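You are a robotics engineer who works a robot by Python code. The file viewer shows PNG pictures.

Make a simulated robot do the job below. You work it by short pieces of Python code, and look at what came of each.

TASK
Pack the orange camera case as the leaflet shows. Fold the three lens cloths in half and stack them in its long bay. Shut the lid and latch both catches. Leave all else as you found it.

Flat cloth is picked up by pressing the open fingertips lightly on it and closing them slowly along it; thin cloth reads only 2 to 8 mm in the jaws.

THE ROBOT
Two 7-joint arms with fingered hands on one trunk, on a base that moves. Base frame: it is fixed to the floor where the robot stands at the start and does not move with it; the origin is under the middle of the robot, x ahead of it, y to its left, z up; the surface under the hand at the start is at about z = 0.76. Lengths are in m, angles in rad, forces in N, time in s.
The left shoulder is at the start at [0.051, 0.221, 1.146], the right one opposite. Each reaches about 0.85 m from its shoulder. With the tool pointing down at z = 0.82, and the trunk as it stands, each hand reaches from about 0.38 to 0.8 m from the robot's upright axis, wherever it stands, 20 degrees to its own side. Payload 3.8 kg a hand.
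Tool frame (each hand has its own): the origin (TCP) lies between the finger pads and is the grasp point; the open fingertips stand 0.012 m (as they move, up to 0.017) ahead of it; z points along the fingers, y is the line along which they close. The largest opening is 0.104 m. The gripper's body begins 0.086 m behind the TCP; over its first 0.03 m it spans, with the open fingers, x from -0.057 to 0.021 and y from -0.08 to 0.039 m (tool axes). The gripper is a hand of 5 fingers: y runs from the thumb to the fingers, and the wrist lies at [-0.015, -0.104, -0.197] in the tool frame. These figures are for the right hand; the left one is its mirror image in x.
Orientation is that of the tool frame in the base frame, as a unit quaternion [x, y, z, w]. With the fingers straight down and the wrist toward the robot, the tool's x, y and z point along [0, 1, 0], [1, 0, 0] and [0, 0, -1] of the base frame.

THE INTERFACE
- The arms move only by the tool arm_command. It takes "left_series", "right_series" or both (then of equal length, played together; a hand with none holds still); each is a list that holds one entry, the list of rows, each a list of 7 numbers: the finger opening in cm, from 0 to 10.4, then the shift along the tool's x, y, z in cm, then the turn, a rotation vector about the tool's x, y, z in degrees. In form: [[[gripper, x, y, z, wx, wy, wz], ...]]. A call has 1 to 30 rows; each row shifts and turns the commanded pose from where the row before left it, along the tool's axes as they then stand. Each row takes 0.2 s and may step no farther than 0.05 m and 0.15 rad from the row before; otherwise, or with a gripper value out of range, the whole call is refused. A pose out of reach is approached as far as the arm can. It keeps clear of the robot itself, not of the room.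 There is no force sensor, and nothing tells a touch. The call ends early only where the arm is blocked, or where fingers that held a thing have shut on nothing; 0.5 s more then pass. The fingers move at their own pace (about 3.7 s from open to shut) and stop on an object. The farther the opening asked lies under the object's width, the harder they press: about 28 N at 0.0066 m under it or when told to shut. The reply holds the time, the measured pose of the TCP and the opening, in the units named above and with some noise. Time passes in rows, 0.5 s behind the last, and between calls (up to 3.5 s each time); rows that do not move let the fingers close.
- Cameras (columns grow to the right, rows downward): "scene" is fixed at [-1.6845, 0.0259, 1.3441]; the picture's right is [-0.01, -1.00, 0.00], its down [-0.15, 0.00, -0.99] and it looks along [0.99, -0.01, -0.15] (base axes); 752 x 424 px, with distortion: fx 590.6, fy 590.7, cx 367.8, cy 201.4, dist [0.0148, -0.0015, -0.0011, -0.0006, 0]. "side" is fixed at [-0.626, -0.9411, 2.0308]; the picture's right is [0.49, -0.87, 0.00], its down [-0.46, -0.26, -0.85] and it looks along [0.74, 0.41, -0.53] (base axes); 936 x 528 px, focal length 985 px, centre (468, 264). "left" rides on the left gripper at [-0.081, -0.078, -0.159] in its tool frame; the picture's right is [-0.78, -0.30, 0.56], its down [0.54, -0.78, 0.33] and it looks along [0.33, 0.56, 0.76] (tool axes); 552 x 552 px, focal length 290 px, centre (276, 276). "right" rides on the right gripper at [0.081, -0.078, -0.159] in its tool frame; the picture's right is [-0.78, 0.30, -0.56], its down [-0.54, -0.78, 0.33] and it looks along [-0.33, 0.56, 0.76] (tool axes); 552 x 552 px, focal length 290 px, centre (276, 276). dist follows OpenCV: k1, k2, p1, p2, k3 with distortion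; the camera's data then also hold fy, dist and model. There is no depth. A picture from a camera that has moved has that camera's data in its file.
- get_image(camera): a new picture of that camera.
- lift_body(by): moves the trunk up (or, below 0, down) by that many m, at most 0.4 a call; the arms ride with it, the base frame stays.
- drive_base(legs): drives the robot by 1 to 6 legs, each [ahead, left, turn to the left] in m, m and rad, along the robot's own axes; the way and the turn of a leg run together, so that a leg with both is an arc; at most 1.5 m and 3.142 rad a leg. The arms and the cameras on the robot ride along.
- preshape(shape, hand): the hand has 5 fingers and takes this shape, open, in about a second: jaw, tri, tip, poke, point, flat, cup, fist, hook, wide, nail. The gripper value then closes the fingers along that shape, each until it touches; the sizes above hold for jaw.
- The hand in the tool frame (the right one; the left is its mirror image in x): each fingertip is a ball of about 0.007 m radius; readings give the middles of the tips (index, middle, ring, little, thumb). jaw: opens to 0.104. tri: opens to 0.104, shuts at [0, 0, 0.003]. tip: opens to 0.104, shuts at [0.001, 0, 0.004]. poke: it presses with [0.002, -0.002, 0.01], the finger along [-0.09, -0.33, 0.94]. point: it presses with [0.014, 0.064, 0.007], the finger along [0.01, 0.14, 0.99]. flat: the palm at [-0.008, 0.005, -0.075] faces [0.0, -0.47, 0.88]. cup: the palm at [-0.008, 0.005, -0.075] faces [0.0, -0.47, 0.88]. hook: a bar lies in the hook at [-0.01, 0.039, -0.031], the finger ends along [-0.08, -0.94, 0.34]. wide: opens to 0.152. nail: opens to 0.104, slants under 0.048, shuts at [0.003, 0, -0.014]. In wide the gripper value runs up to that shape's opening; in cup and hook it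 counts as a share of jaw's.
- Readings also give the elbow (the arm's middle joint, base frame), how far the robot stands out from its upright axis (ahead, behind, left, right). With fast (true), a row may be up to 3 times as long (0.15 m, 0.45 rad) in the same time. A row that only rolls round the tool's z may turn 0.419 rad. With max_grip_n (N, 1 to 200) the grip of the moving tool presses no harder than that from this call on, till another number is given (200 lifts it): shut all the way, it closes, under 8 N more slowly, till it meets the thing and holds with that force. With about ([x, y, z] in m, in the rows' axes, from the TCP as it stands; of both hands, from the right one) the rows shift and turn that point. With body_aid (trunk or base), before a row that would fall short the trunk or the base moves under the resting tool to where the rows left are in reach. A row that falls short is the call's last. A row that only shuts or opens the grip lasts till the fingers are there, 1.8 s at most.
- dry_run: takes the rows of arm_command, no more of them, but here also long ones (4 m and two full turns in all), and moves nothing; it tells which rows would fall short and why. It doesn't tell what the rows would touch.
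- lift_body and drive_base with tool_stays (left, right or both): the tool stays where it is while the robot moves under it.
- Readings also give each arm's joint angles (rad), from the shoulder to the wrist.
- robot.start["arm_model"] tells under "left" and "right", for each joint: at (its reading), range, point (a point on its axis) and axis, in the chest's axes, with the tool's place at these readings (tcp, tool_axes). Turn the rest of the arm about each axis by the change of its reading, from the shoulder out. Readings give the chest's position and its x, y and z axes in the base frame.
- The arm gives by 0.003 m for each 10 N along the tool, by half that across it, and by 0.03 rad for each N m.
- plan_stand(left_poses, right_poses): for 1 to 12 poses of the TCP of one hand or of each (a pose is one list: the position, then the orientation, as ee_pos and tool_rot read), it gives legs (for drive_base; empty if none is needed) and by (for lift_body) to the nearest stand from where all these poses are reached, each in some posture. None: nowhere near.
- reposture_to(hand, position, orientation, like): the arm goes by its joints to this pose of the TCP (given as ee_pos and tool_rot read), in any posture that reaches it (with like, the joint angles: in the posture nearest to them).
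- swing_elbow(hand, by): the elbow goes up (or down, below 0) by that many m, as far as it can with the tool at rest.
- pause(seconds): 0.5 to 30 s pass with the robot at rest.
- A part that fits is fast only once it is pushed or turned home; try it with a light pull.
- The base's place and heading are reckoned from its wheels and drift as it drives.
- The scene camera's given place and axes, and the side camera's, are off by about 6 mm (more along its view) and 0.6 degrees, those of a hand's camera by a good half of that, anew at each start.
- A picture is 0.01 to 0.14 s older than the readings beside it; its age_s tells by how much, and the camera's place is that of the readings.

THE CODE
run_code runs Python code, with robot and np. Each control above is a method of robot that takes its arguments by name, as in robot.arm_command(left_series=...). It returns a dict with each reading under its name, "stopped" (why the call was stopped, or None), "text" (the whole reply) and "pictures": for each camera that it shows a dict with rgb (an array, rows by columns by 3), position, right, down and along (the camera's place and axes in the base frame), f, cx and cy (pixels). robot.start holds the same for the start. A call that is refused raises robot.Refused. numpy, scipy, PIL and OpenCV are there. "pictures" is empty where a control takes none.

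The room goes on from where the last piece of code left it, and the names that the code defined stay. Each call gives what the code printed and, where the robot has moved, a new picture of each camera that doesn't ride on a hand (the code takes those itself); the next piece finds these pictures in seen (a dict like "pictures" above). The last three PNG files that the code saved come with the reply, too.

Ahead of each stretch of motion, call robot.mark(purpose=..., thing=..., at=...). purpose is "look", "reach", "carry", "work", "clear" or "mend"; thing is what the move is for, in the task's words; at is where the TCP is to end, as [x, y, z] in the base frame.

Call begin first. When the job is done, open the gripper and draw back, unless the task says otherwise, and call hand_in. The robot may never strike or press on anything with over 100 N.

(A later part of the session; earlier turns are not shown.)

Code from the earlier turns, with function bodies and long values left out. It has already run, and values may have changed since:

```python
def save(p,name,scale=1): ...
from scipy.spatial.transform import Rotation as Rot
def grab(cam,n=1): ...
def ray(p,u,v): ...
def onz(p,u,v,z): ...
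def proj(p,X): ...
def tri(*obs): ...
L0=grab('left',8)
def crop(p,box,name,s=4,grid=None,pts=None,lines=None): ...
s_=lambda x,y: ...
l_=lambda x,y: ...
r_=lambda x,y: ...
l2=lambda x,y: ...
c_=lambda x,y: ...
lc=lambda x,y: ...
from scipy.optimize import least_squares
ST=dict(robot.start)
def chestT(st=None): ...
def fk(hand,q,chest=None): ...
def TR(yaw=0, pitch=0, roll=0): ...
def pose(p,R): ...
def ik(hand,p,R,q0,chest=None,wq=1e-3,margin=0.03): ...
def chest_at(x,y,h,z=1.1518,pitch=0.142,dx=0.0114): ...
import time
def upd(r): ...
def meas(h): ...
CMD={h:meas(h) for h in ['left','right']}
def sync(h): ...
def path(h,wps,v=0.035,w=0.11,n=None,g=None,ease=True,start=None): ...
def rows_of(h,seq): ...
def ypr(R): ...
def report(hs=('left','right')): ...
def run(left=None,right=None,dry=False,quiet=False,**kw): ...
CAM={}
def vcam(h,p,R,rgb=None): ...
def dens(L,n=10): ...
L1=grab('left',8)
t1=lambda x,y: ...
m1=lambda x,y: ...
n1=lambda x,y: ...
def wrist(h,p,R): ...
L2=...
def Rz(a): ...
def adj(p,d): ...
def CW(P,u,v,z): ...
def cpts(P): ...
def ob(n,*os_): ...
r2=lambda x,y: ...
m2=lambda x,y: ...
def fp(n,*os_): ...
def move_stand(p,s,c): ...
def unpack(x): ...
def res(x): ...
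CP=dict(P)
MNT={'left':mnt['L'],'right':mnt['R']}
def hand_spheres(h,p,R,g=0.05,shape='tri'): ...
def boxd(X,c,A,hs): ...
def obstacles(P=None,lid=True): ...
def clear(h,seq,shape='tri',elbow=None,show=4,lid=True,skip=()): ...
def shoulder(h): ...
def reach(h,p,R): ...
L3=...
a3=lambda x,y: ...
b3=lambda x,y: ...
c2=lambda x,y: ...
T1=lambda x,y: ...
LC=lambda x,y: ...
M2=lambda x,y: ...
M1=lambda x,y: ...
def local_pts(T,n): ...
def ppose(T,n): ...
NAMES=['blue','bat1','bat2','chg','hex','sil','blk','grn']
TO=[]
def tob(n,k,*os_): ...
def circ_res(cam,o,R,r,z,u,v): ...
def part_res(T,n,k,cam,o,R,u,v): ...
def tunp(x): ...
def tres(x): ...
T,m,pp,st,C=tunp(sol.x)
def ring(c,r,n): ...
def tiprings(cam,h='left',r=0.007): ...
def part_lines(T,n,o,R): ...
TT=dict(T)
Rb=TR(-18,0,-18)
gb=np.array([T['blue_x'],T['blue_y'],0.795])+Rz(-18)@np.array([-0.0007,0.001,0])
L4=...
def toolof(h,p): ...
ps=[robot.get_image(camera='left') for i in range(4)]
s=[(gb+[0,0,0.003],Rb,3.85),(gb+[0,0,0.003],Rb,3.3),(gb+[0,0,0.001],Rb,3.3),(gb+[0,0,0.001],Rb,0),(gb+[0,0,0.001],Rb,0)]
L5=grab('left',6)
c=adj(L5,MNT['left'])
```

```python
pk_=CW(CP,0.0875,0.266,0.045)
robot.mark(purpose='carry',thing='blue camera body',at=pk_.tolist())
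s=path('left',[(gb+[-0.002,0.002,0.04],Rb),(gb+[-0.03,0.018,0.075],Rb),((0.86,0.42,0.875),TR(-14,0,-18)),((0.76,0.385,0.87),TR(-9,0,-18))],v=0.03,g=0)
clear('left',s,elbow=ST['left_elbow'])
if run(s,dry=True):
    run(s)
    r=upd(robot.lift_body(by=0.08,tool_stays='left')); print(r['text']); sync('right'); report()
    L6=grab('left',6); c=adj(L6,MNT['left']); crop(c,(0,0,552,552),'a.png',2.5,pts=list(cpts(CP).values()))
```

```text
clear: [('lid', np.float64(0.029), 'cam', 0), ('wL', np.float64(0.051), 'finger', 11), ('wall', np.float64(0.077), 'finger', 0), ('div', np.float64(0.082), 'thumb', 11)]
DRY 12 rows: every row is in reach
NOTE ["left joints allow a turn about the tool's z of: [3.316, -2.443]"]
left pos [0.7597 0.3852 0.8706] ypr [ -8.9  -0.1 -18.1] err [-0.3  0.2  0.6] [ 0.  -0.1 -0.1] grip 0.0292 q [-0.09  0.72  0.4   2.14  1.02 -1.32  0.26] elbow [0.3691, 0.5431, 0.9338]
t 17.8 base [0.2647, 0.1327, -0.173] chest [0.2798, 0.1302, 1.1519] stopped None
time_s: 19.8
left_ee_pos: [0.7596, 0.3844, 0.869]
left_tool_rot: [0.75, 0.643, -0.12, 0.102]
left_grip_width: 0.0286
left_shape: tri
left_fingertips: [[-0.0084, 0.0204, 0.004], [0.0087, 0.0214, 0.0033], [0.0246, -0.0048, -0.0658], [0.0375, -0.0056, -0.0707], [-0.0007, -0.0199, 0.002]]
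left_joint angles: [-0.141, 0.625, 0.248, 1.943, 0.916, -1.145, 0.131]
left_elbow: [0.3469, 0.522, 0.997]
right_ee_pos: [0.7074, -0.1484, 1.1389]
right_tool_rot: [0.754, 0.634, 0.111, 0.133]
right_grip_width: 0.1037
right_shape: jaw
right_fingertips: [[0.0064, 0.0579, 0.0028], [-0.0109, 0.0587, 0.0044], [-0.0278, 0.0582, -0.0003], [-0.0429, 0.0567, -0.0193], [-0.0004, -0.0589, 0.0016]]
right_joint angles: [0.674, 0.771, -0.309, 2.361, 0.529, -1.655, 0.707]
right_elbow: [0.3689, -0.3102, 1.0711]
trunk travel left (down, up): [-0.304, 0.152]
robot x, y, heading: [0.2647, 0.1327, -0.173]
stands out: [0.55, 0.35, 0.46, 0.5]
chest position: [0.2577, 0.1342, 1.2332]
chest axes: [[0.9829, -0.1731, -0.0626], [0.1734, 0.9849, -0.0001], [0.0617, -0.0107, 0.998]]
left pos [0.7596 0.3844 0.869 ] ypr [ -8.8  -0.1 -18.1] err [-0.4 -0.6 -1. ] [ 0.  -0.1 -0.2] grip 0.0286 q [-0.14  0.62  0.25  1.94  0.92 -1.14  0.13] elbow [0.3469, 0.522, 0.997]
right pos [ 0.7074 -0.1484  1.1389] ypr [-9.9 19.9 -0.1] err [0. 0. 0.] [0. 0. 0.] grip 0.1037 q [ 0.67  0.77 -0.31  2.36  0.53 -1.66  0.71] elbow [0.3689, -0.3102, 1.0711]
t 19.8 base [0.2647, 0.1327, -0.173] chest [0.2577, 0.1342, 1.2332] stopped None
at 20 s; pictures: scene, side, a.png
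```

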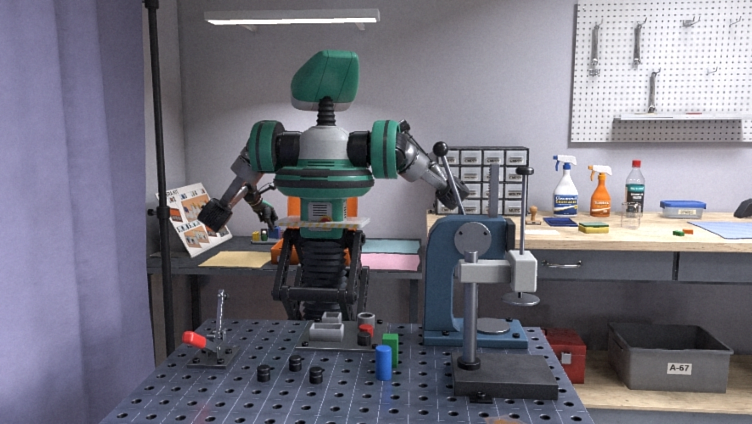

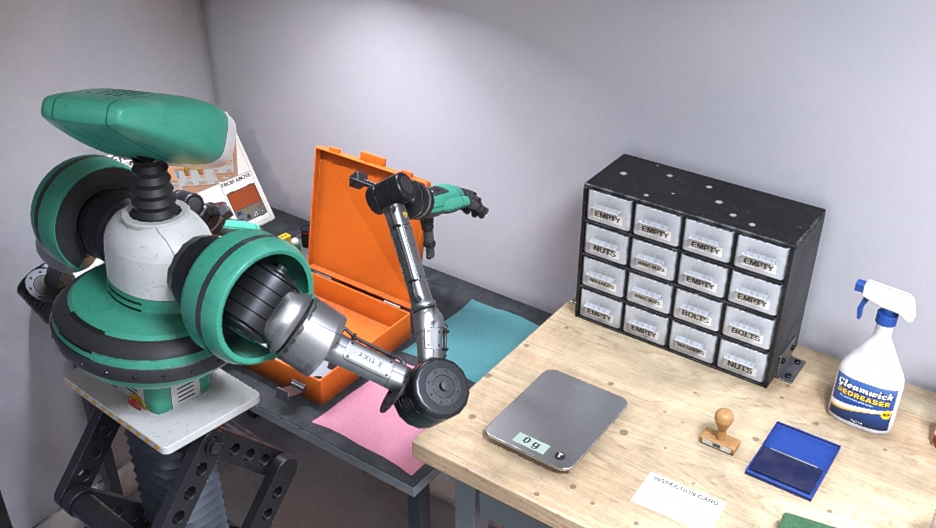

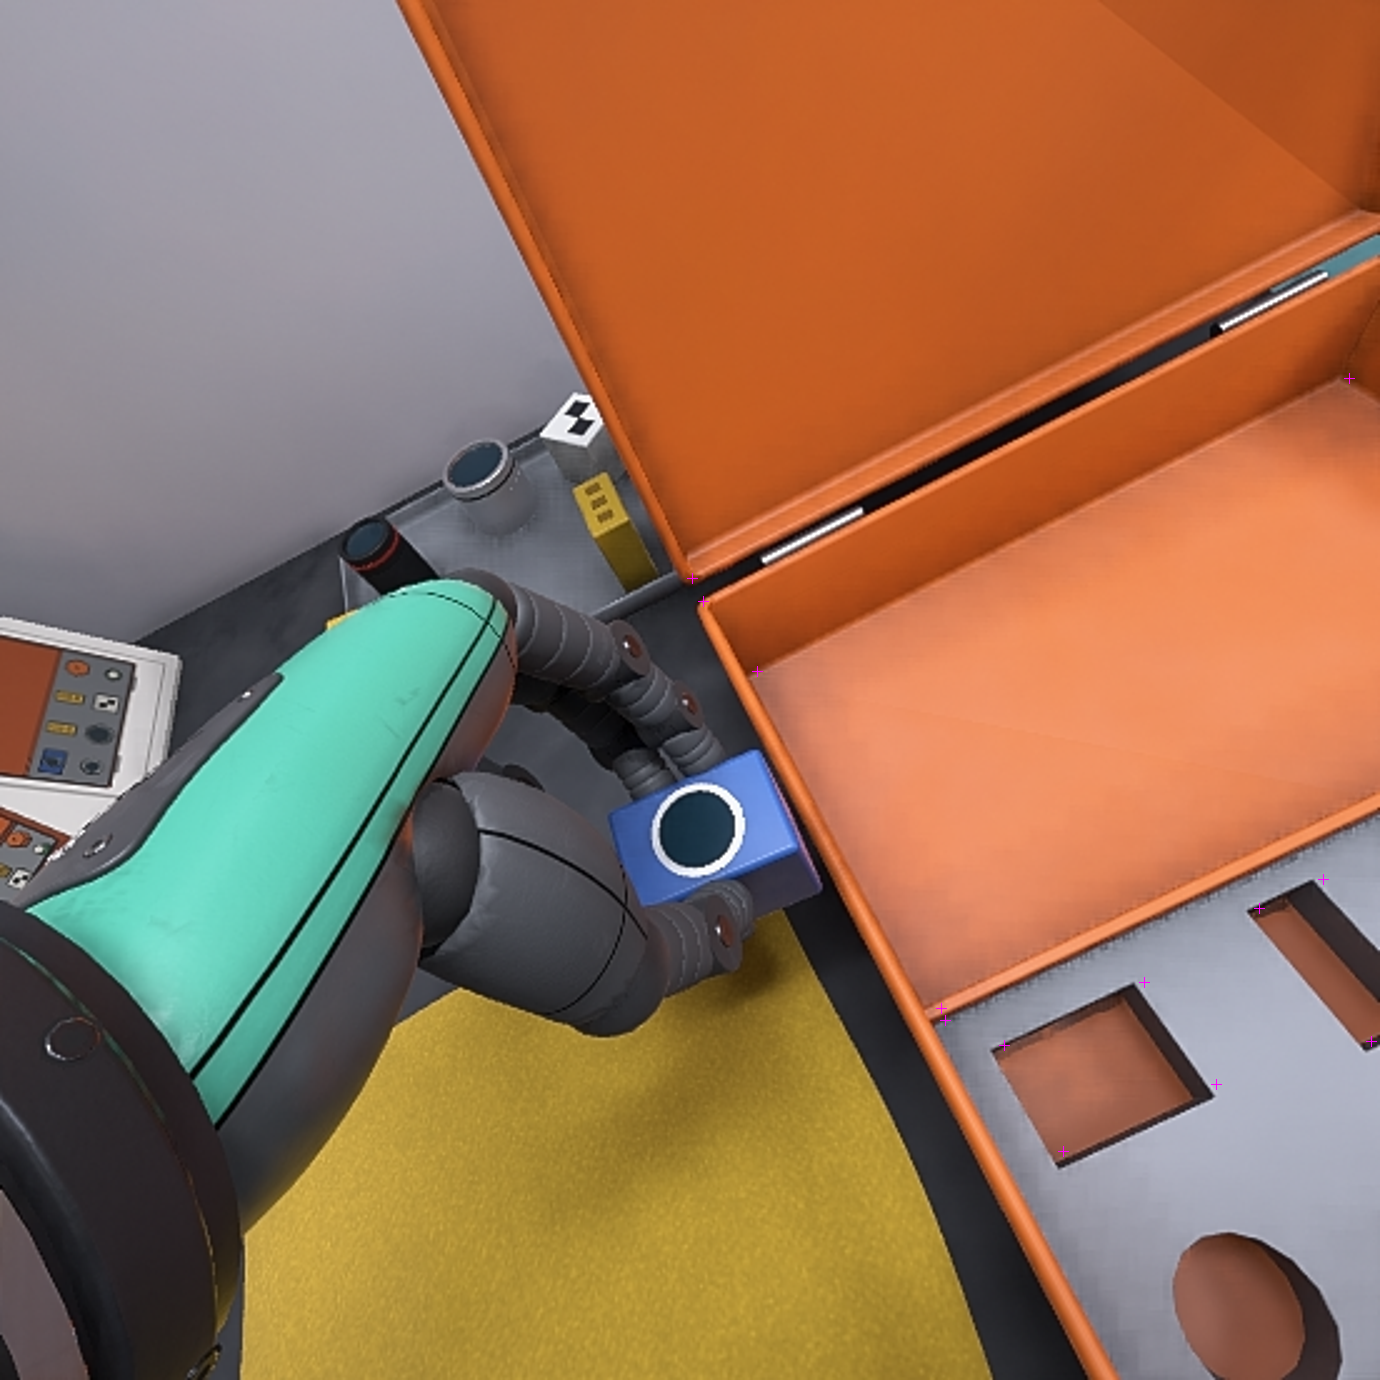

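```python
Rp=TR(-6,0,-18)
pk_=CW(CP,0.0865,0.2675,0)+[0,0,0]; pk_[2]=0.85
s=path('left',[(pk_+[0.015,0.005,0.014],Rp),(pk_,Rp)],v=0.025,g=0)
clear('left',[(a,b,3) for a,b,_ in s])
if run(s,dry=True):
    run(s)
    L7=grab('left',6); c=adj(L7,MNT['left'])
    crop(L6,(360,300,552,552),'a.png',6,grid=20)
    crop(L7,(230,200,552,500),'b.png',5,grid=20)
    crop(L7,(0,0,552,552),'c.png',2.5,grid=40)
```

```text
clear: [('wL', np.float64(0.034), 'finger', 6), ('div', np.float64(0.04), 'finger', 6), ('wF', np.float64(0.06), 'thumb', 6), ('lid', np.float64(0.091), 'finger', 0)]
DRY 7 rows: every row is in reach
NOTE ["left joints allow a turn about the tool's z of: [3.665, -1.396]"]
left pos [0.6664 0.3198 0.8503] ypr [ -6.1  -0.  -18.1] err [-0.5 -0.8  0.3] [ 0.  -0.1  0.1] grip 0.0282 q [-0.46  0.47  0.21  2.28  0.64 -1.07  0.31] elbow [0.257, 0.497, 0.9929]
t 21.6 base [0.2647, 0.1327, -0.173] chest [0.2573, 0.1341, 1.2332] stopped None
at 22 s; pictures: scene, side, a.png, b.png, c.png
```

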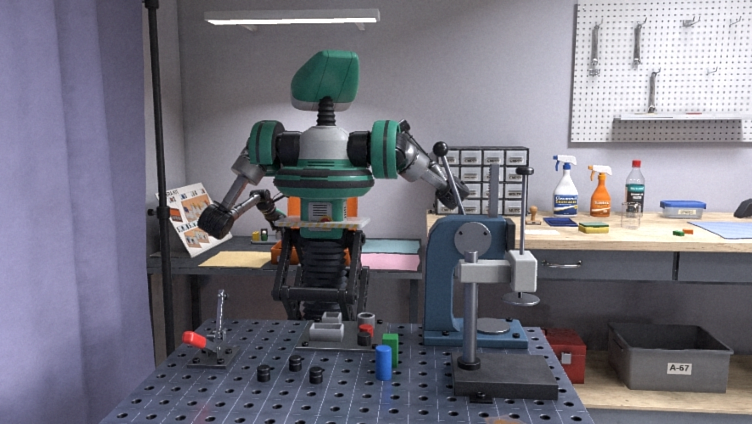

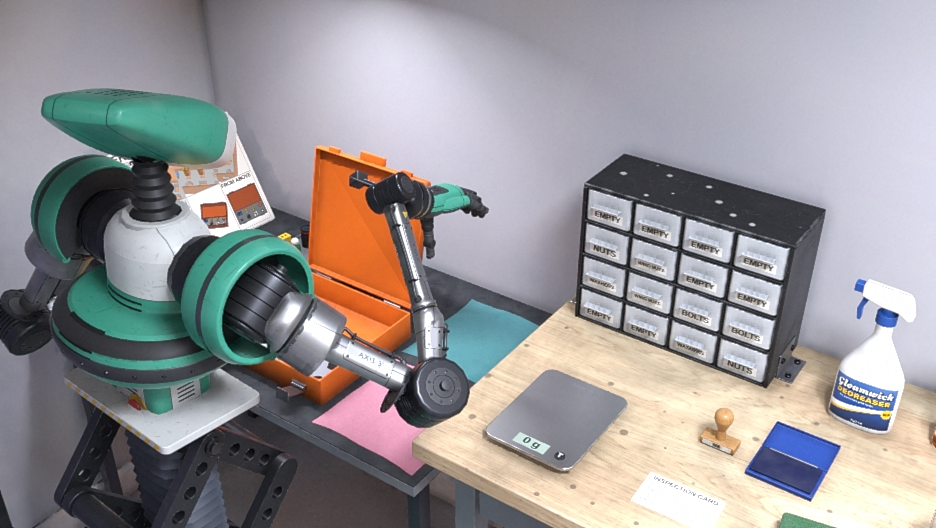

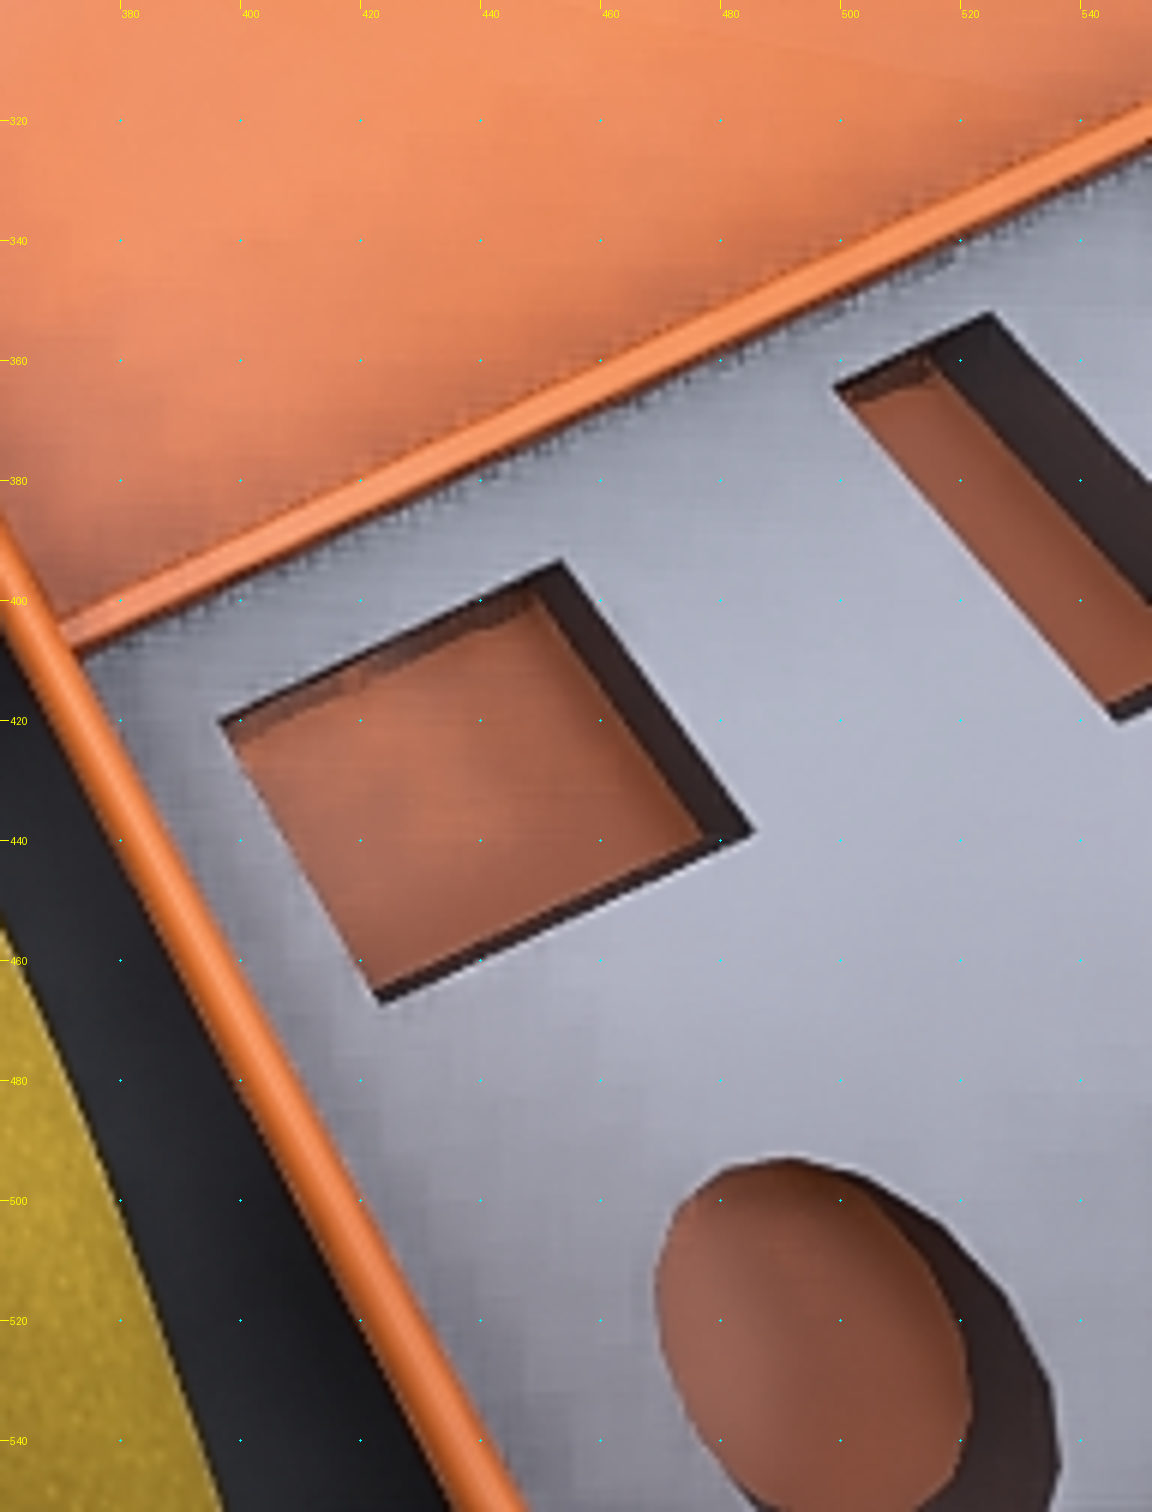

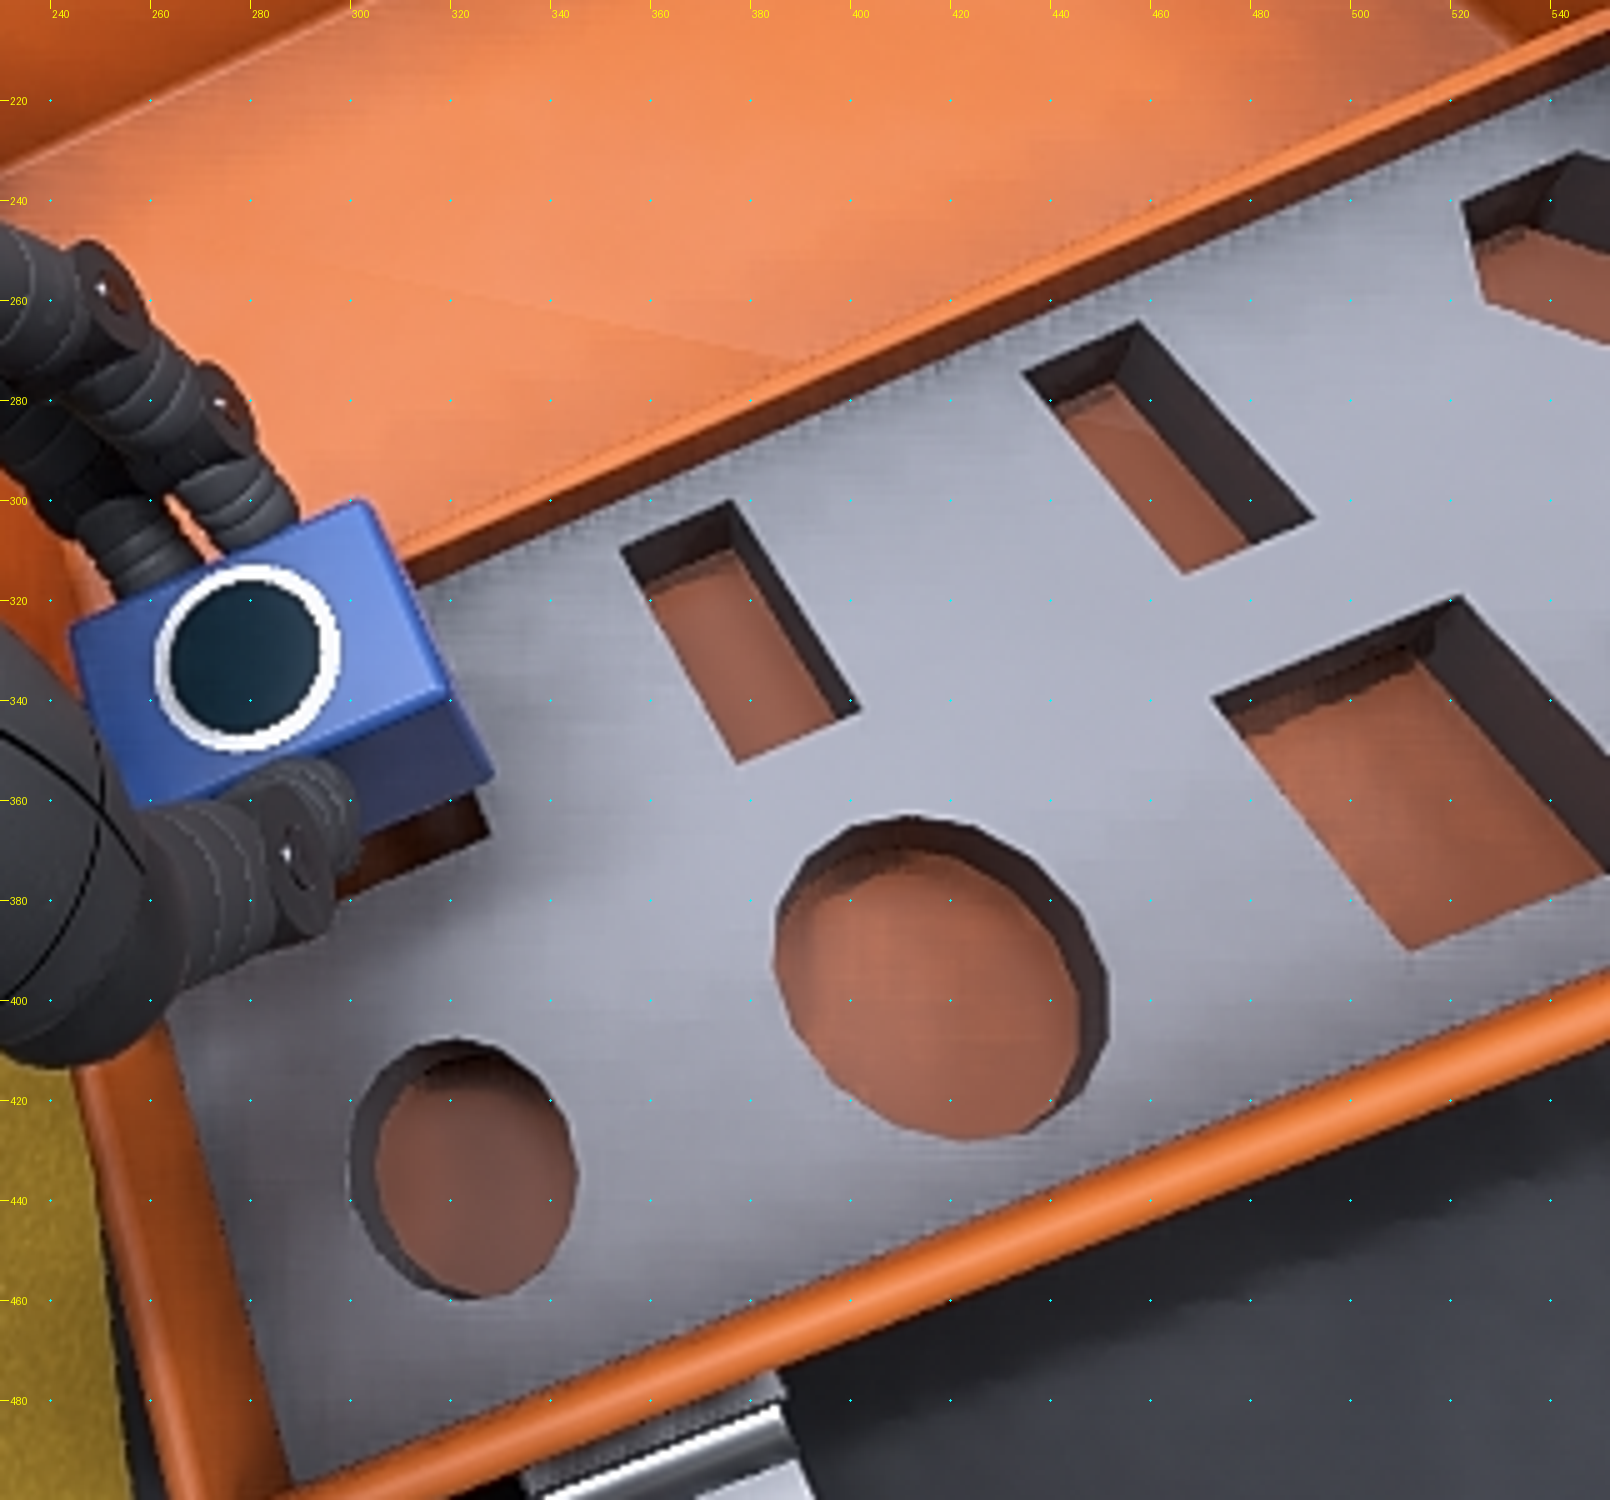

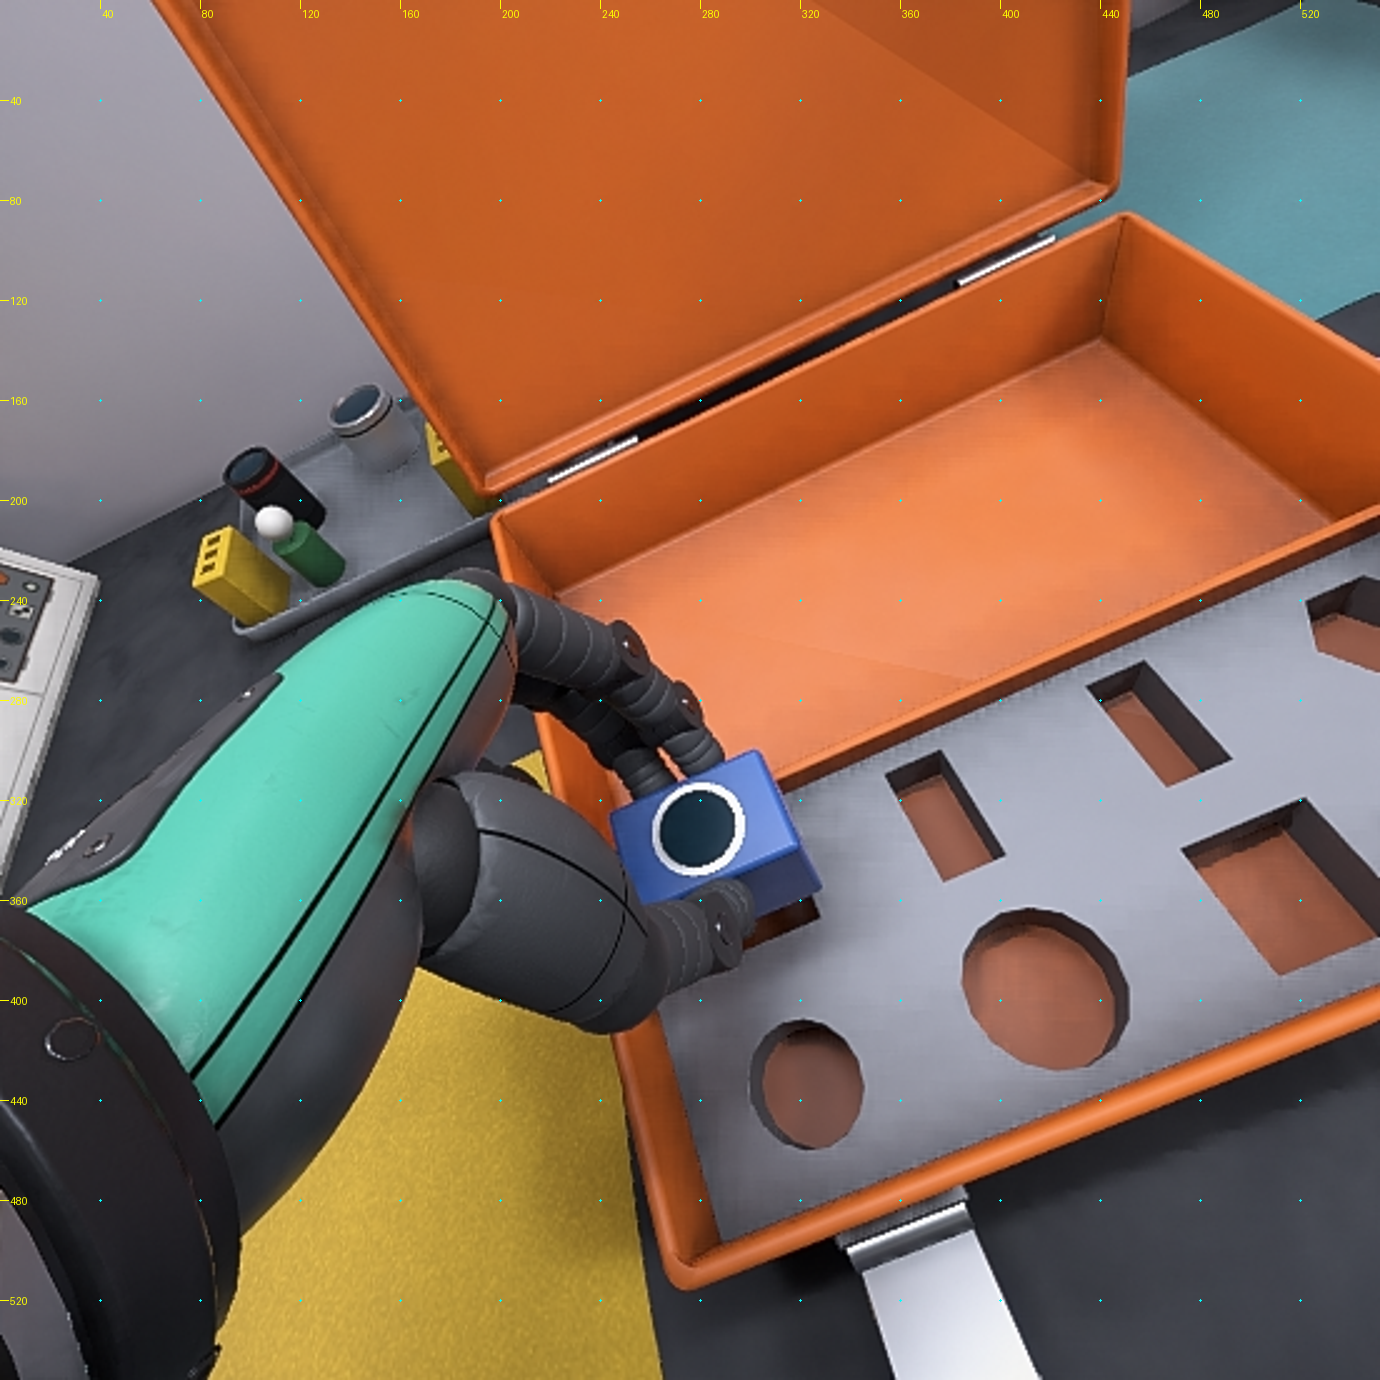

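```python
G=dict(TT); G.update(cx=0.5532,cy=0.0635,ca=-5.94,zt=0.7554,D=0.2869,W=0.3099,H=0.0584,t=0.006,fl=0.005,fo=0.026,du=0.1148,dh=0.0409,r1=0.0875,r0=0.033,c0=0.0424,cs=0.0745,
  bl=0.048,bw=0.033,al=0.043,aw=0.022,ql=0.039,qw=0.039,hr=0.021,sr=0.023,kr=0.018,gr=0.014)
PK=dict(blue=('r1',3),a1=('r1',2),a2=('r1',1),hex=('r1',0),blk=('r0',3),sil=('r0',2),chg=('r0',1),grn=('r0',0))
def pk_center(G,n): return np.array([G[PK[n][0]],G['c0']+PK[n][1]*G['cs'],G['fo']])
def case_local(G):
    D,W,H,t=G['D'],G['W'],G['H'],G['t'];A=np.array
    o=dict(flBL=A([D-t,W-t,G['fl']]),flBR=A([D-t,t,G['fl']]),foBL=A([G['du'],W-t,G['fo']]),foBR=A([G['du'],t,G['fo']]),dvL=A([G['du'],W-t,G['dh']]),dvR=A([G['du'],t,G['dh']]),
      inFL=A([t,W-t,H]),inBL=A([D-t,W-t,H]),inBR=A([D-t,t,H]),inFR=A([t,t,H]),botFR=A([0,0,0]),botFL=A([0,W,0]))
    for nm,a,b in (('blue',G['bw'],G['bl']),('a1',G['al'],G['aw']),('a2',G['al'],G['aw']),('chg',G['ql'],G['qw'])):
        for s,(i,j) in dict(BL=(1,1),BR=(1,-1),FR=(-1,-1),FL=(-1,1)).items():
            o[nm+s]=pk_center(G,nm)+[i*a/2,j*b/2,0];o[nm+s+'b']=o[nm+s]*[1,1,0]+[0,0,G['fl']]
    for i in range(6):
        a=np.radians(30+60*i);o['hex%d'%i]=pk_center(G,'hex')+[G['hr']*np.cos(a),G['hr']*np.sin(a),0];o['hex%db'%i]=o['hex%d'%i]*[1,1,0]+[0,0,G['fl']]
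    return o
PR=dict(sil='sr',blk='kr',grn='gr')
PICS={};ORDER=[];STAND={}
def addpic(name,p,stand): PICS[name]=p;ORDER.append(name);STAND[name]=stand
for n,p,s_i in [('L0',L0,0),('L1',L1,0),('L2',L2,1),('L3',L3,1),('L4',L4,1),('L5',L5,1),('L6',L6,1),('L7',L7,1)]: addpic(n,p,s_i)
SPOS={0:(0,0),1:(0.265,0.133)}
OBS=[('tray',)+o for o in TO]
def cob(k,*os_):
    for o in os_: OBS.append(('case','',k)+tuple(o))
def pob(kind,n,k,*os_):
    for o in os_: OBS.append((kind,n,k)+tuple(o))
Z=lambda name,x0,y0,s:(lambda x,y:(name,x0+x/s,y0+y/s))
a0=Z('L0',220,0,4);a6=Z('L6',360,300,6);a7=Z('L7',230,200,5);f6=Z('L6',0,0,2.5);f7=Z('L7',0,0,2.5);a4=Z('L4',190,230,6);a5=Z('L5',190,230,6)
cob('blueBL',a0(216,910),a6(216,721));cob('blueBR',a0(305,852),a6(562,557));cob('blueFR',a0(320,903),a6(757,831),a7(492,833));cob('blueFL',a0(231,962),a6(381,1008));cob('blueFRb',a6(707,840))
cob('a1BL',a0(381,790),a6(831,386),a7(618,550));cob('a1BR',a0(427,762),a6(991,310),a7(733,498));cob('a1FR',a0(458,828),a7(862,711));cob('a1FL',a0(411,859),a6(1117,724),a7(738,765));cob('a1BRb',a7(730,553))
cob('a2BL',a0(544,683),a7(1020,373));cob('a2BR',a0(595,651),a7(1139,319));cob('a2FR',a0(636,720),a7(1316,518));cob('a2FL',a0(585,752),a7(1185,576));cob('a2BRb',a7(1113,386))
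cob('chgBL',a0(582,801),a7(1209,698));cob('chgBR',a0(683,740),a7(1462,593));cob('chgFL',a7(1411,952));cob('chgBRb',a7(1413,657))
cob('hex0',a0(735,567),a7(1460,203));cob('hex5',a0(790,531),a7(1577,150));cob('hex1',a0(729,612),a7(1485,302));cob('hex4',a0(840,541));cob('hex3',a0(838,584));cob('hex2',a0(776,624))
cob('flBL',a0(147,697),f6(752,677));cob('flBR',a0(668,303),f6(1343,380),f7(1102,339));cob('foBL',a0(185,903));cob('foBR',a0(847,466));cob('dvR',a0(842,438));cob('botFR',a0(1062,716))
cob('inBL',a0(80,635),f6(712,608),f7(503,521));cob('inBR',a0(637,182),f7(1122,221));cob('inFL',f7(692,1267));cob('inFR',a0(1037,582))
pob('pocket','blk','top',a7(348,1170),a7(455,1038),a7(580,1175),a7(470,1301),a7(540,1076),a7(385,1272),a6(654,1290),a6(790,1157),a6(1062,1465),a6(945,1225),a0(265,1020),a0(310,975))
pob('pocket','sil','top',a7(773,950),a7(912,814),a7(1111,1000),a7(970,1141),a7(1040,865),a7(840,1088),a0(412,930),a0(478,864))
pob('pocket','grn','top',a0(820,688),a0(878,644),a0(840,660))
pob('tray','blue','BL',a4(321,563));pob('tray','blue','BR',a4(681,404));pob('tray','blue','FR',a4(778,646));pob('tray','blue','FRb',a4(835,743));pob('tray','blue','c',a4(532,596))
pob('tray','bat2','BL',a4(861,423),a5(863,418));pob('tray','bat2','BR',a4(1008,320),a5(1008,316));pob('tray','bat2','FR',a4(1272,607),a5(1274,604));pob('tray','bat2','FL',a4(1110,720),a5(1112,717));pob('tray','bat2','c',a4(1051,504),a5(1052,500))
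pob('tray','chg','FL',a4(524,104),a5(522,99));pob('tray','chg','FR',a4(776,155),a5(775,150));pob('tray','hex','c',a4(1274,98),a5(1275,92));pob('tray','hex','v2b',a4(1202,384),a5(1203,379))
pob('tray','chg','c',f6(580,418));pob('tray','bat2','c',f6(599,502));pob('tray','grn','ball',f7(274,523));pob('tray','bat1','c',f7(212,556));pob('tray','bat1','FL',f7(192,585))
pob('held','blue','BL',a7(66,626));pob('held','blue','BR',a7(366,496));pob('held','blue','FR',a7(448,697));pob('held','blue','FRb',a7(496,773));pob('held','blue','c',a7(247,657))
HELD={}   # name -> pose in the tool frame (6), prior
def set_held(n,p,R,o,Ro):
    HELD[n]=dict(o=(o-p)@R,R=R.T@Ro,d=np.zeros(6))
set_held('blue',*toolof('left',L5),*ppose(TT,'blue'))
ERR={};SERR={0:np.zeros(3),1:np.zeros(3)}
def camfor(name,m,e,se):
    q=adj(PICS[name],m+e);s=STAND[name]
    return move_stand(q,se[s],SPOS[s]) if s!=1 else q
def toolfor(name,e,se):
    q=adj(PICS[name],e);s=STAND[name]
    if s!=1:q=move_stand(q,se[s],SPOS[s])
    return toolof('left',q)
def obs_res(o,G,cams,tools,held,cl):
    kind,n,k,c,u,v=o;cam=cams[c]
    if kind=='tray': return part_res(G,n,k,cam,*ppose(G,n),u,v)
    if kind=='held':
        p,R=tools[c];ho,hR=held[n];return part_res(G,n,k,cam,p+R@ho,R@hR,u,v)
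    co=np.array([G['cx'],G['cy'],G['zt']]);cR=cl['R']
    if kind=='case': return list(proj(cam,co+cR@cl[k])-[u,v])
    if kind=='pocket': return [circ_res(cam,co+cR@(pk_center(G,n)*[1,1,0]),cR,G[PR[n]],G['fo'] if k=='top' else G['fl'],u,v)]
def heldpose(n,d): h=HELD[n];return h['o']+d[3:],Rot.from_rotvec(d[:3]).as_matrix()@h['R']
def solve(gfree=None,pics=None,mount=True,held=(),verbose=True):
    global G
    gk=list(G) if gfree is None else list(gfree);pn=pics or list(ORDER);ss=sorted({STAND[n] for n in pn}-{1})
    obs=[o for o in OBS if o[3] in pn and (o[0]!='held' or o[1] in held)]
    x0=np.r_[[G[k] for k in gk],MNT['left'] if mount else [],np.concatenate([ERR.get(n,np.zeros(6)) for n in pn]),np.array([SERR.get(s,np.zeros(3)) for s in ss]).ravel(),np.array([HELD[n]['d'] for n in held]).ravel()]
    def un(x):
        g=dict(G);g.update(zip(gk,x));i=len(gk)
        m=x[i:i+6] if mount else MNT['left'];i+=6*mount
        E={n:x[i+6*j:i+6*j+6] for j,n in enumerate(pn)};i+=6*len(pn)
        se={s:x[i+3*j:i+3*j+3] for j,s in enumerate(ss)};i+=3*len(ss)
        return g,m,E,se,{n:x[i+6*j:i+6*j+6] for j,n in enumerate(held)}
    dist={b:np.linalg.norm(PICS[a]['position']-PICS[b]['position']) for a,b in zip(pn[:-1],pn[1:])}
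    def f(x,detail=False):
        g,m,E,se,hd=un(x);cams={n:camfor(n,m,E[n],se) for n in pn};tools={n:toolfor(n,E[n],se) for n in {o[3] for o in obs if o[0]=='held'}}
        cl=case_local(g);cl['R']=Rz(g['ca']);hp={n:heldpose(n,hd[n]) for n in held}
        rs=[np.array(obs_res(o,g,cams,tools,hp,cl)) for o in obs]
        if detail: return rs
        r=[a/(1.0 if o[2][:2] in('in','fl','fo','dv') or o[2][:3]=='bot' and o[0]=='case' else 0.35) for a,o in zip(rs,obs)]
        r.append(m/np.array([.005]*3+[.003]*3))
        for n in pn: r.append(E[n]/np.array([.004]*3+[.0025]*3))
        for a,b in zip(pn[:-1],pn[1:]):
            if STAND[a]==STAND[b]: r.append((E[a]-E[b])/(np.array([.0015]*3+[.0005]*3)+dist[b]*np.array([.012]*3+[.008]*3)))
        for s in ss: r.append(se[s]/np.array([.006,.006,.008]))
        for n in held: r.append(hd[n]/np.array([.03,.02,.05,.0012,.002,.0012]))
        r.append([(g['zf']-g['zt']-0.003)/0.001,(g['t']-0.006)/0.002,(g['fl']-0.005)/0.002])
        return np.concatenate(r)
    sol=least_squares(f,x0,loss='soft_l1',x_scale='jac',max_nfev=12)
    g,m,E,se,hd=un(sol.x);G=g;MNT['left']=m;ERR.update(E);SERR.update(se)
    for n in held: HELD[n]['d']=hd[n]
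    if verbose:
        print('bad',[(o[:4],a.round(1).tolist()) for a,o in zip(f(sol.x,True),obs) if np.linalg.norm(a)>1.0])
t0=time.time();solve(held=['blue']);print(time.time()-t0)
print({k:round(float(v),4) for k,v in G.items()});print(MNT['left'],SERR);print({k:v.round(4).tolist() for k,v in ERR.items()});print(HELD['blue']['d'])
def inpocket(n,pk,name):
    p,R=toolfor(name,ERR[name],SERR);ho,hR=heldpose(n,HELD[n]['d']);A=Rz(G['ca'])
    o=(p+R@ho-CW(G,*pk_center(G,pk)))@A;return o,Rot.from_matrix(A.T@R@hR).as_euler('xyz',degrees=True)
print(inpocket('blue','blue','L7'))
```

```text
bad [(('tray', 'blue', 'FL', 'L2'), [0.2, -1.1]), (('tray', 'grn', 'ball', 'L0'), [1.8, -0.3]), (('case', '', 'blueBL', 'L6'), [0.4, -1.2]), (('case', '', 'blueFR', 'L0'), [0.9, 0.9]), (('case', '', 'blueFR', 'L7'), [1.8, 1.6]), (('case', '', 'a1BL', 'L7'), [1.2, 0.2]), (('case', '', 'a1BR', 'L7'), [1.1, 0.8]), (('case', '', 'a1FR', 'L0'), [0.1, 1.4]), (('case', '', 'a1FR', 'L7'), [1.8, 1.9]), (('case', '', 'a1FL', 'L0'), [-0.1, 1.0]), (('case', '', 'a1FL', 'L6'), [0.6, 1.5]), (('case', '', 'a1FL', 'L7'), [1.1, 1.6]), (('case', '', 'a1BRb', 'L7'), [1.7, -0.5]), (('case', '', 'a2BL', 'L7'), [1.2, 1.1]), (('case', '', 'a2BR', 'L7'), [1.4, 1.6]), (('case', '', 'a2FR', 'L7'), [1.8, 2.9]), (('case', '', 'a2FL', 'L0'), [-0.4, 1.1]), (('case', '', 'a2FL', 'L7'), [1.2, 2.4]), (('case', '', 'a2BRb', 'L7'), [1.1, 0.5]), (('case', '', 'chgBL', 'L0'), [-1.0, -0.8]), (('case', '', 'chgBR', 'L0'), [-1.3, -0.6]), (('case', '', 'chgBR', 'L7'), [-1.0, 0.8]), (('case', '', 'chgFL', 'L7'), [-2.4, 0.2]), (('case', '', 'chgBRb', 'L7'), [-2.2, -2.1]), (('case', '', 'hex0', 'L0'), [-1.2, 0.1]), (('case', '', 'hex0', 'L7'), [0.1, 1.1]), (('case', '', 'hex5', 'L7'), [1.7, 1.0]), (('case', '', 'hex1', 'L0'), [-1.2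, 1.0]), (('case', '', 'hex1', 'L7'), [-0.0, 3.0]), (('case', '', 'hex3', 'L0'), [0.1, 1.8]), (('case', '', 'hex2', 'L0'), [0.3, 1.3]), (('case', '', 'flBL', 'L6'), [-2.8, -0.8]), (('case', '', 'flBR', 'L7'), [1.2, -0.4]), (('case', '', 'inBL', 'L6'), [0.9, -0.5]), (('case', '', 'inBL', 'L7'), [1.7, 0.1]), (('case', '', 'inBR', 'L7'), [2.6, 0.9]), (('case', '', 'inFL', 'L7'), [-3.3, -10.5]), (('case', '', 'inFR', 'L0'), [-2.9, 1.6]), (('pocket', 'blk', 'top', 'L7'), [1.5]), (('pocket', 'blk', 'top', 'L7'), [-2.9]), (('pocket', 'blk', 'top', 'L7'), [-3.9]), (('pocket', 'blk', 'top', 'L6'), [2.2]), (('pocket', 'blk', 'top', 'L6'), [2.9]), (('pocket', 'blk', 'top', 'L6'), [-4.6]), (('pocket', 'sil', 'top', 'L7'), [-1.1]), (('pocket', 'sil', 'top', 'L7'), [-1.2]), (('tray', 'blue', 'BL', 'L4'), [-0.9, -0.6]), (('tray', 'blue', 'BR', 'L4'), [-1.3, -0.1]), (('tray', 'blue', 'FR', 'L4'), [-1.2, -1.8]), (('tray', 'bat2', 'BL', 'L5'), [-1.0, -0.6]), (('tray', 'chg', 'FR', 'L5'), [-0.1, -1.0]), (('tray', 'chg', 'c', 'L6'), [4.9, -0.5]), (('tray', 'bat2', 'c', 'L6'), [5.6, -0.2]), (('tray', 'grn', 'ball', 'L7'), [6.1, -0.4]), (('tray', 'bat1', 'c', 'L7'), [6.4, -0.8]), (('tray', 'bat1', 'FL', 'L7'), [6.4, 0.2])]
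7.839931011199951
{'zf': 0.7578, 'blue_x': 0.9959, 'blue_y': 0.3939, 'blue_a': -17.9439, 'blue_l': 0.0294, 'blue_w': 0.0448, 'blue_h': 0.0427, 'bat1_x': 0.9754, 'bat1_y': 0.4939, 'bat1_a': -11.7093, 'bat2_x': 0.9651, 'bat2_y': 0.3477, 'bat2_a': -5.5246, 'bat_l': 0.0394, 'bat_w': 0.0192, 'bat_h': 0.0464, 'chg_x': 1.0501, 'chg_y': 0.3297, 'chg_a': -58.6207, 'chg_l': 0.0363, 'chg_w': 0.0358, 'chg_h': 0.0353, 'hex_x': 0.9867, 'hex_y': 0.2931, 'hex_a': -37.9061, 'hex_r': 0.0189, 'hex_h': 0.0378, 'sil_x': 1.0593, 'sil_y': 0.3948, 'sil_r': 0.0209, 'sil_h': 0.0381, 'blk_x': 1.0377, 'blk_y': 0.4654, 'blk_r': 0.0163, 'blk_h': 0.0474, 'grn_x': 0.9768, 'grn_y': 0.4556, 'grn_r': 0.0123, 'grn_h': 0.0325, 'ball_h': 0.0442, 'cx': 0.5532, 'cy': 0.0637, 'ca': -5.846, 'zt': 0.7557, 'D': 0.2873, 'W': 0.3099, 'H': 0.0599, 't': 0.0054, 'fl': 0.0045, 'fo': 0.0263, 'du': 0.1155, 'dh': 0.0409, 'r1': 0.088, 'r0': 0.0317, 'c0': 0.0426, 'cs': 0.0747, 'bl': 0.0477, 'bw': 0.033, 'al': 0.0425, 'aw': 0.0216, 'ql': 0.0385, 'qw': 0.0387, 'hr': 0.0214, 'sr': 0.0221, 'kr': 0.017, 'gr': 0.0135}
[ 0.0039 -0.0046 -0.0005  0.0012 -0.0013 -0.0006] {0: array([0.0001, 0.0002, 0.0001]), 1: array([0., 0., 0.])}
{'L0': [-0.0007, -0.0009, -0.0004, -0.0004, 0.0003, 0.0013], 'L1': [0.0, -0.001, -0.0003, -0.0025, -0.0, 0.0], 'L2': [0.0005, 0.0001, -0.001, 0.0001, -0.0002, -0.0], 'L3': [-0.0002, -0.0001, 0.0004, -0.0, 0.0001, -0.0001], 'L4': [0.0005, -0.0016, 0.0, -0.0007, -0.0001, 0.0002], 'L5': [0.0007, -0.0014, -0.0003, -0.0006, -0.0002, 0.0003], 'L6': [0.0022, 0.0013, -0.0005, 0.001, -0.001, 0.0001], 'L7': [0.0036, 0.0041, 0.0007, 0.0013, -0.003, -0.0005]}
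[-0.0138  0.0016  0.0082 -0.0005 -0.0021  0.001 ]
(array([-0.0004, -0.0058,  0.0297]), array([-0.2591, -1.0725, -0.6574]))
at 22 s; pictures: none, as the robot has not moved
```

```python
OBS=[o for o in OBS if o[2] not in('inFL','inFR')]
import inspect
def solve(gfree=None,pics=None,mount=True,held=(),verbose=True,it=8):
    global G
    gk=list(G) if gfree is None else list(gfree);pn=pics or list(ORDER);ss=sorted({STAND[n] for n in pn}-{1})
    obs=[o for o in OBS if o[3] in pn and (o[0]!='held' or o[1] in held)]
    x=np.r_[[G[k] for k in gk],MNT['left'] if mount else [],np.concatenate([ERR.get(n,np.zeros(6)) for n in pn]),np.array([SERR.get(s,np.zeros(3)) for s in ss]).ravel(),np.array([HELD[n]['d'] for n in held]).ravel()]
    def un(x):
        g=dict(G);g.update(zip(gk,x));i=len(gk)
        m=x[i:i+6] if mount else MNT['left'];i+=6*mount
        E={n:x[i+6*j:i+6*j+6] for j,n in enumerate(pn)};i+=6*len(pn)
        se={s:x[i+3*j:i+3*j+3] for j,s in enumerate(ss)};i+=3*len(ss)
        return g,m,E,se,{n:x[i+6*j:i+6*j+6] for j,n in enumerate(held)}
    dist={b:np.linalg.norm(PICS[a]['position']-PICS[b]['position']) for a,b in zip(pn[:-1],pn[1:])}
    g0=np.array([G[k] for k in gk]);gs=np.array([3.0 if k.endswith('_a') or k=='ca' else 0.01 for k in gk])
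    sig=[(1.0 if o[0]=='case' and (o[2][:2] in('in','fl','fo','dv') or o[2][:3]=='bot') else 0.35) for o in obs]
    def f(x,detail=False):
        g,m,E,se,hd=un(x);cams={n:camfor(n,m,E[n],se) for n in pn};tools={n:toolfor(n,E[n],se) for n in {o[3] for o in obs if o[0]=='held'}}
        cl=case_local(g);cl['R']=Rz(g['ca']);hp={n:heldpose(n,hd[n]) for n in held}
        rs=[np.array(obs_res(o,g,cams,tools,hp,cl)) for o in obs]
        if detail: return rs
        r=[a/s for a,s in zip(rs,sig)]
        r.append(m/np.array([.005]*3+[.003]*3))
        for n in pn: r.append(E[n]/np.array([.007]*3+[.003]*3))
        for a,b in zip(pn[:-1],pn[1:]):
            if STAND[a]==STAND[b]: r.append((E[a]-E[b])/(np.array([.0015]*3+[.0005]*3)+dist[b]*np.array([.03]*3+[.012]*3)))
        for s in ss: r.append(se[s]/np.array([.006,.006,.008]))
        for n in held: r.append(hd[n]/np.array([.03,.02,.05,.0012,.002,.0012]))
        r.append([(g['zf']-g['zt']-0.003)/0.001,(g['t']-0.006)/0.002,(g['fl']-0.005)/0.002])
        r.append((x[:len(gk)]-g0)/gs)
        return np.concatenate(r)
    no=sum(len(a) for a in f(x,True))
    for i in range(it):
        r=f(x)
        if i<3 or i==5: J=np.array([(f(x+1e-6*e)-r)/1e-6 for e in np.eye(len(x))]).T
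        w=np.ones(len(r))
        if i>=2: w[:no]=1/np.sqrt(1+(r[:no]/2)**2)
        x=x-np.linalg.lstsq(J*w[:,None],r*w,rcond=None)[0]
    g,m,E,se,hd=un(x);G=g;MNT['left']=m;ERR.update(E);SERR.update(se)
    for n in held: HELD[n]['d']=hd[n]
    if verbose:
        print('rms',np.sqrt(np.mean(f(x)[:no]**2)).round(2),'bad',[(o[1:4],a.round(1).tolist()) for a,o in zip(f(x,True),obs) if np.linalg.norm(a)>1.0])
t0=time.time();solve(held=['blue']);print(time.time()-t0)
print({k:round(float(v),4) for k,v in G.items()});print(MNT['left'],SERR);print({k:v.round(4).tolist() for k,v in ERR.items()});print(HELD['blue']['d'])
print(inpocket('blue','blue','L7'))
```

```text
rms 1.0 bad [(('', 'blueFR', 'L0'), [1.0, 0.6]), (('', 'a1BRb', 'L7'), [0.5, -0.9]), (('', 'chgFL', 'L7'), [-1.0, 0.1]), (('', 'chgBRb', 'L7'), [-1.5, -2.4]), (('', 'hex3', 'L0'), [-0.4, 1.1]), (('', 'flBL', 'L6'), [-2.8, 0.6]), (('', 'flBR', 'L6'), [-1.1, 0.0]), (('blk', 'top', 'L7'), [-1.4]), (('blue', 'FR', 'L4'), [-0.5, -1.6])]
4.511025428771973
{'zf': 0.7598, 'blue_x': 0.9958, 'blue_y': 0.395, 'blue_a': -18.145, 'blue_l': 0.0295, 'blue_w': 0.0449, 'blue_h': 0.0425, 'bat1_x': 0.9755, 'bat1_y': 0.4949, 'bat1_a': -11.831, 'bat2_x': 0.9648, 'bat2_y': 0.3491, 'bat2_a': -5.8871, 'bat_l': 0.0393, 'bat_w': 0.019, 'bat_h': 0.0465, 'chg_x': 1.0496, 'chg_y': 0.3308, 'chg_a': -59.3063, 'chg_l': 0.0362, 'chg_w': 0.0359, 'chg_h': 0.0354, 'hex_x': 0.9861, 'hex_y': 0.2947, 'hex_a': -38.1038, 'hex_r': 0.0188, 'hex_h': 0.0383, 'sil_x': 1.0589, 'sil_y': 0.3958, 'sil_r': 0.0208, 'sil_h': 0.0382, 'blk_x': 1.0376, 'blk_y': 0.4663, 'blk_r': 0.0162, 'blk_h': 0.0473, 'grn_x': 0.9768, 'grn_y': 0.4567, 'grn_r': 0.0122, 'grn_h': 0.0324, 'ball_h': 0.0441, 'cx': 0.5507, 'cy': 0.0628, 'ca': -5.8664, 'zt': 0.7566, 'D': 0.2857, 'W': 0.3078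, 'H': 0.0612, 't': 0.0054, 'fl': 0.0046, 'fo': 0.0264, 'du': 0.1177, 'dh': 0.0389, 'r1': 0.0892, 'r0': 0.0315, 'c0': 0.0422, 'cs': 0.0747, 'bl': 0.0476, 'bw': 0.0323, 'al': 0.0412, 'aw': 0.0214, 'ql': 0.0382, 'qw': 0.0389, 'hr': 0.02, 'sr': 0.022, 'kr': 0.0171, 'gr': 0.0138}
[ 0.0056 -0.0013  0.0028  0.     -0.0016 -0.001 ] {0: array([0.0008, 0.0014, 0.0029]), 1: array([0., 0., 0.])}
{'L0': [0.0009, 0.0009, 0.0003, 0.001, 0.0002, 0.0008], 'L1': [0.0025, -0.0014, -0.0042, -0.0004, -0.0002, 0.0008], 'L2': [0.0001, -0.0037, -0.0024, 0.0004, -0.0001, 0.0005], 'L3': [-0.0019, -0.0025, 0.0006, -0.0002, 0.0003, -0.001], 'L4': [-0.0018, -0.0021, 0.0025, -0.0017, -0.0003, -0.0018], 'L5': [-0.0015, -0.0018, 0.0027, -0.0017, -0.0004, -0.0016], 'L6': [0.0049, 0.0053, 0.0018, 0.0038, -0.0001, 0.0013], 'L7': [0.009, 0.009, 0.002, 0.0037, -0.0004, 0.0004]}
[-0.0281 -0.01    0.0233 -0.0005 -0.0007  0.0005]
(array([ 0.0005, -0.0066,  0.0264]), array([-1.1746, -2.2949, -1.4693]))
at 22 s; pictures: none, as the robot has not moved
```

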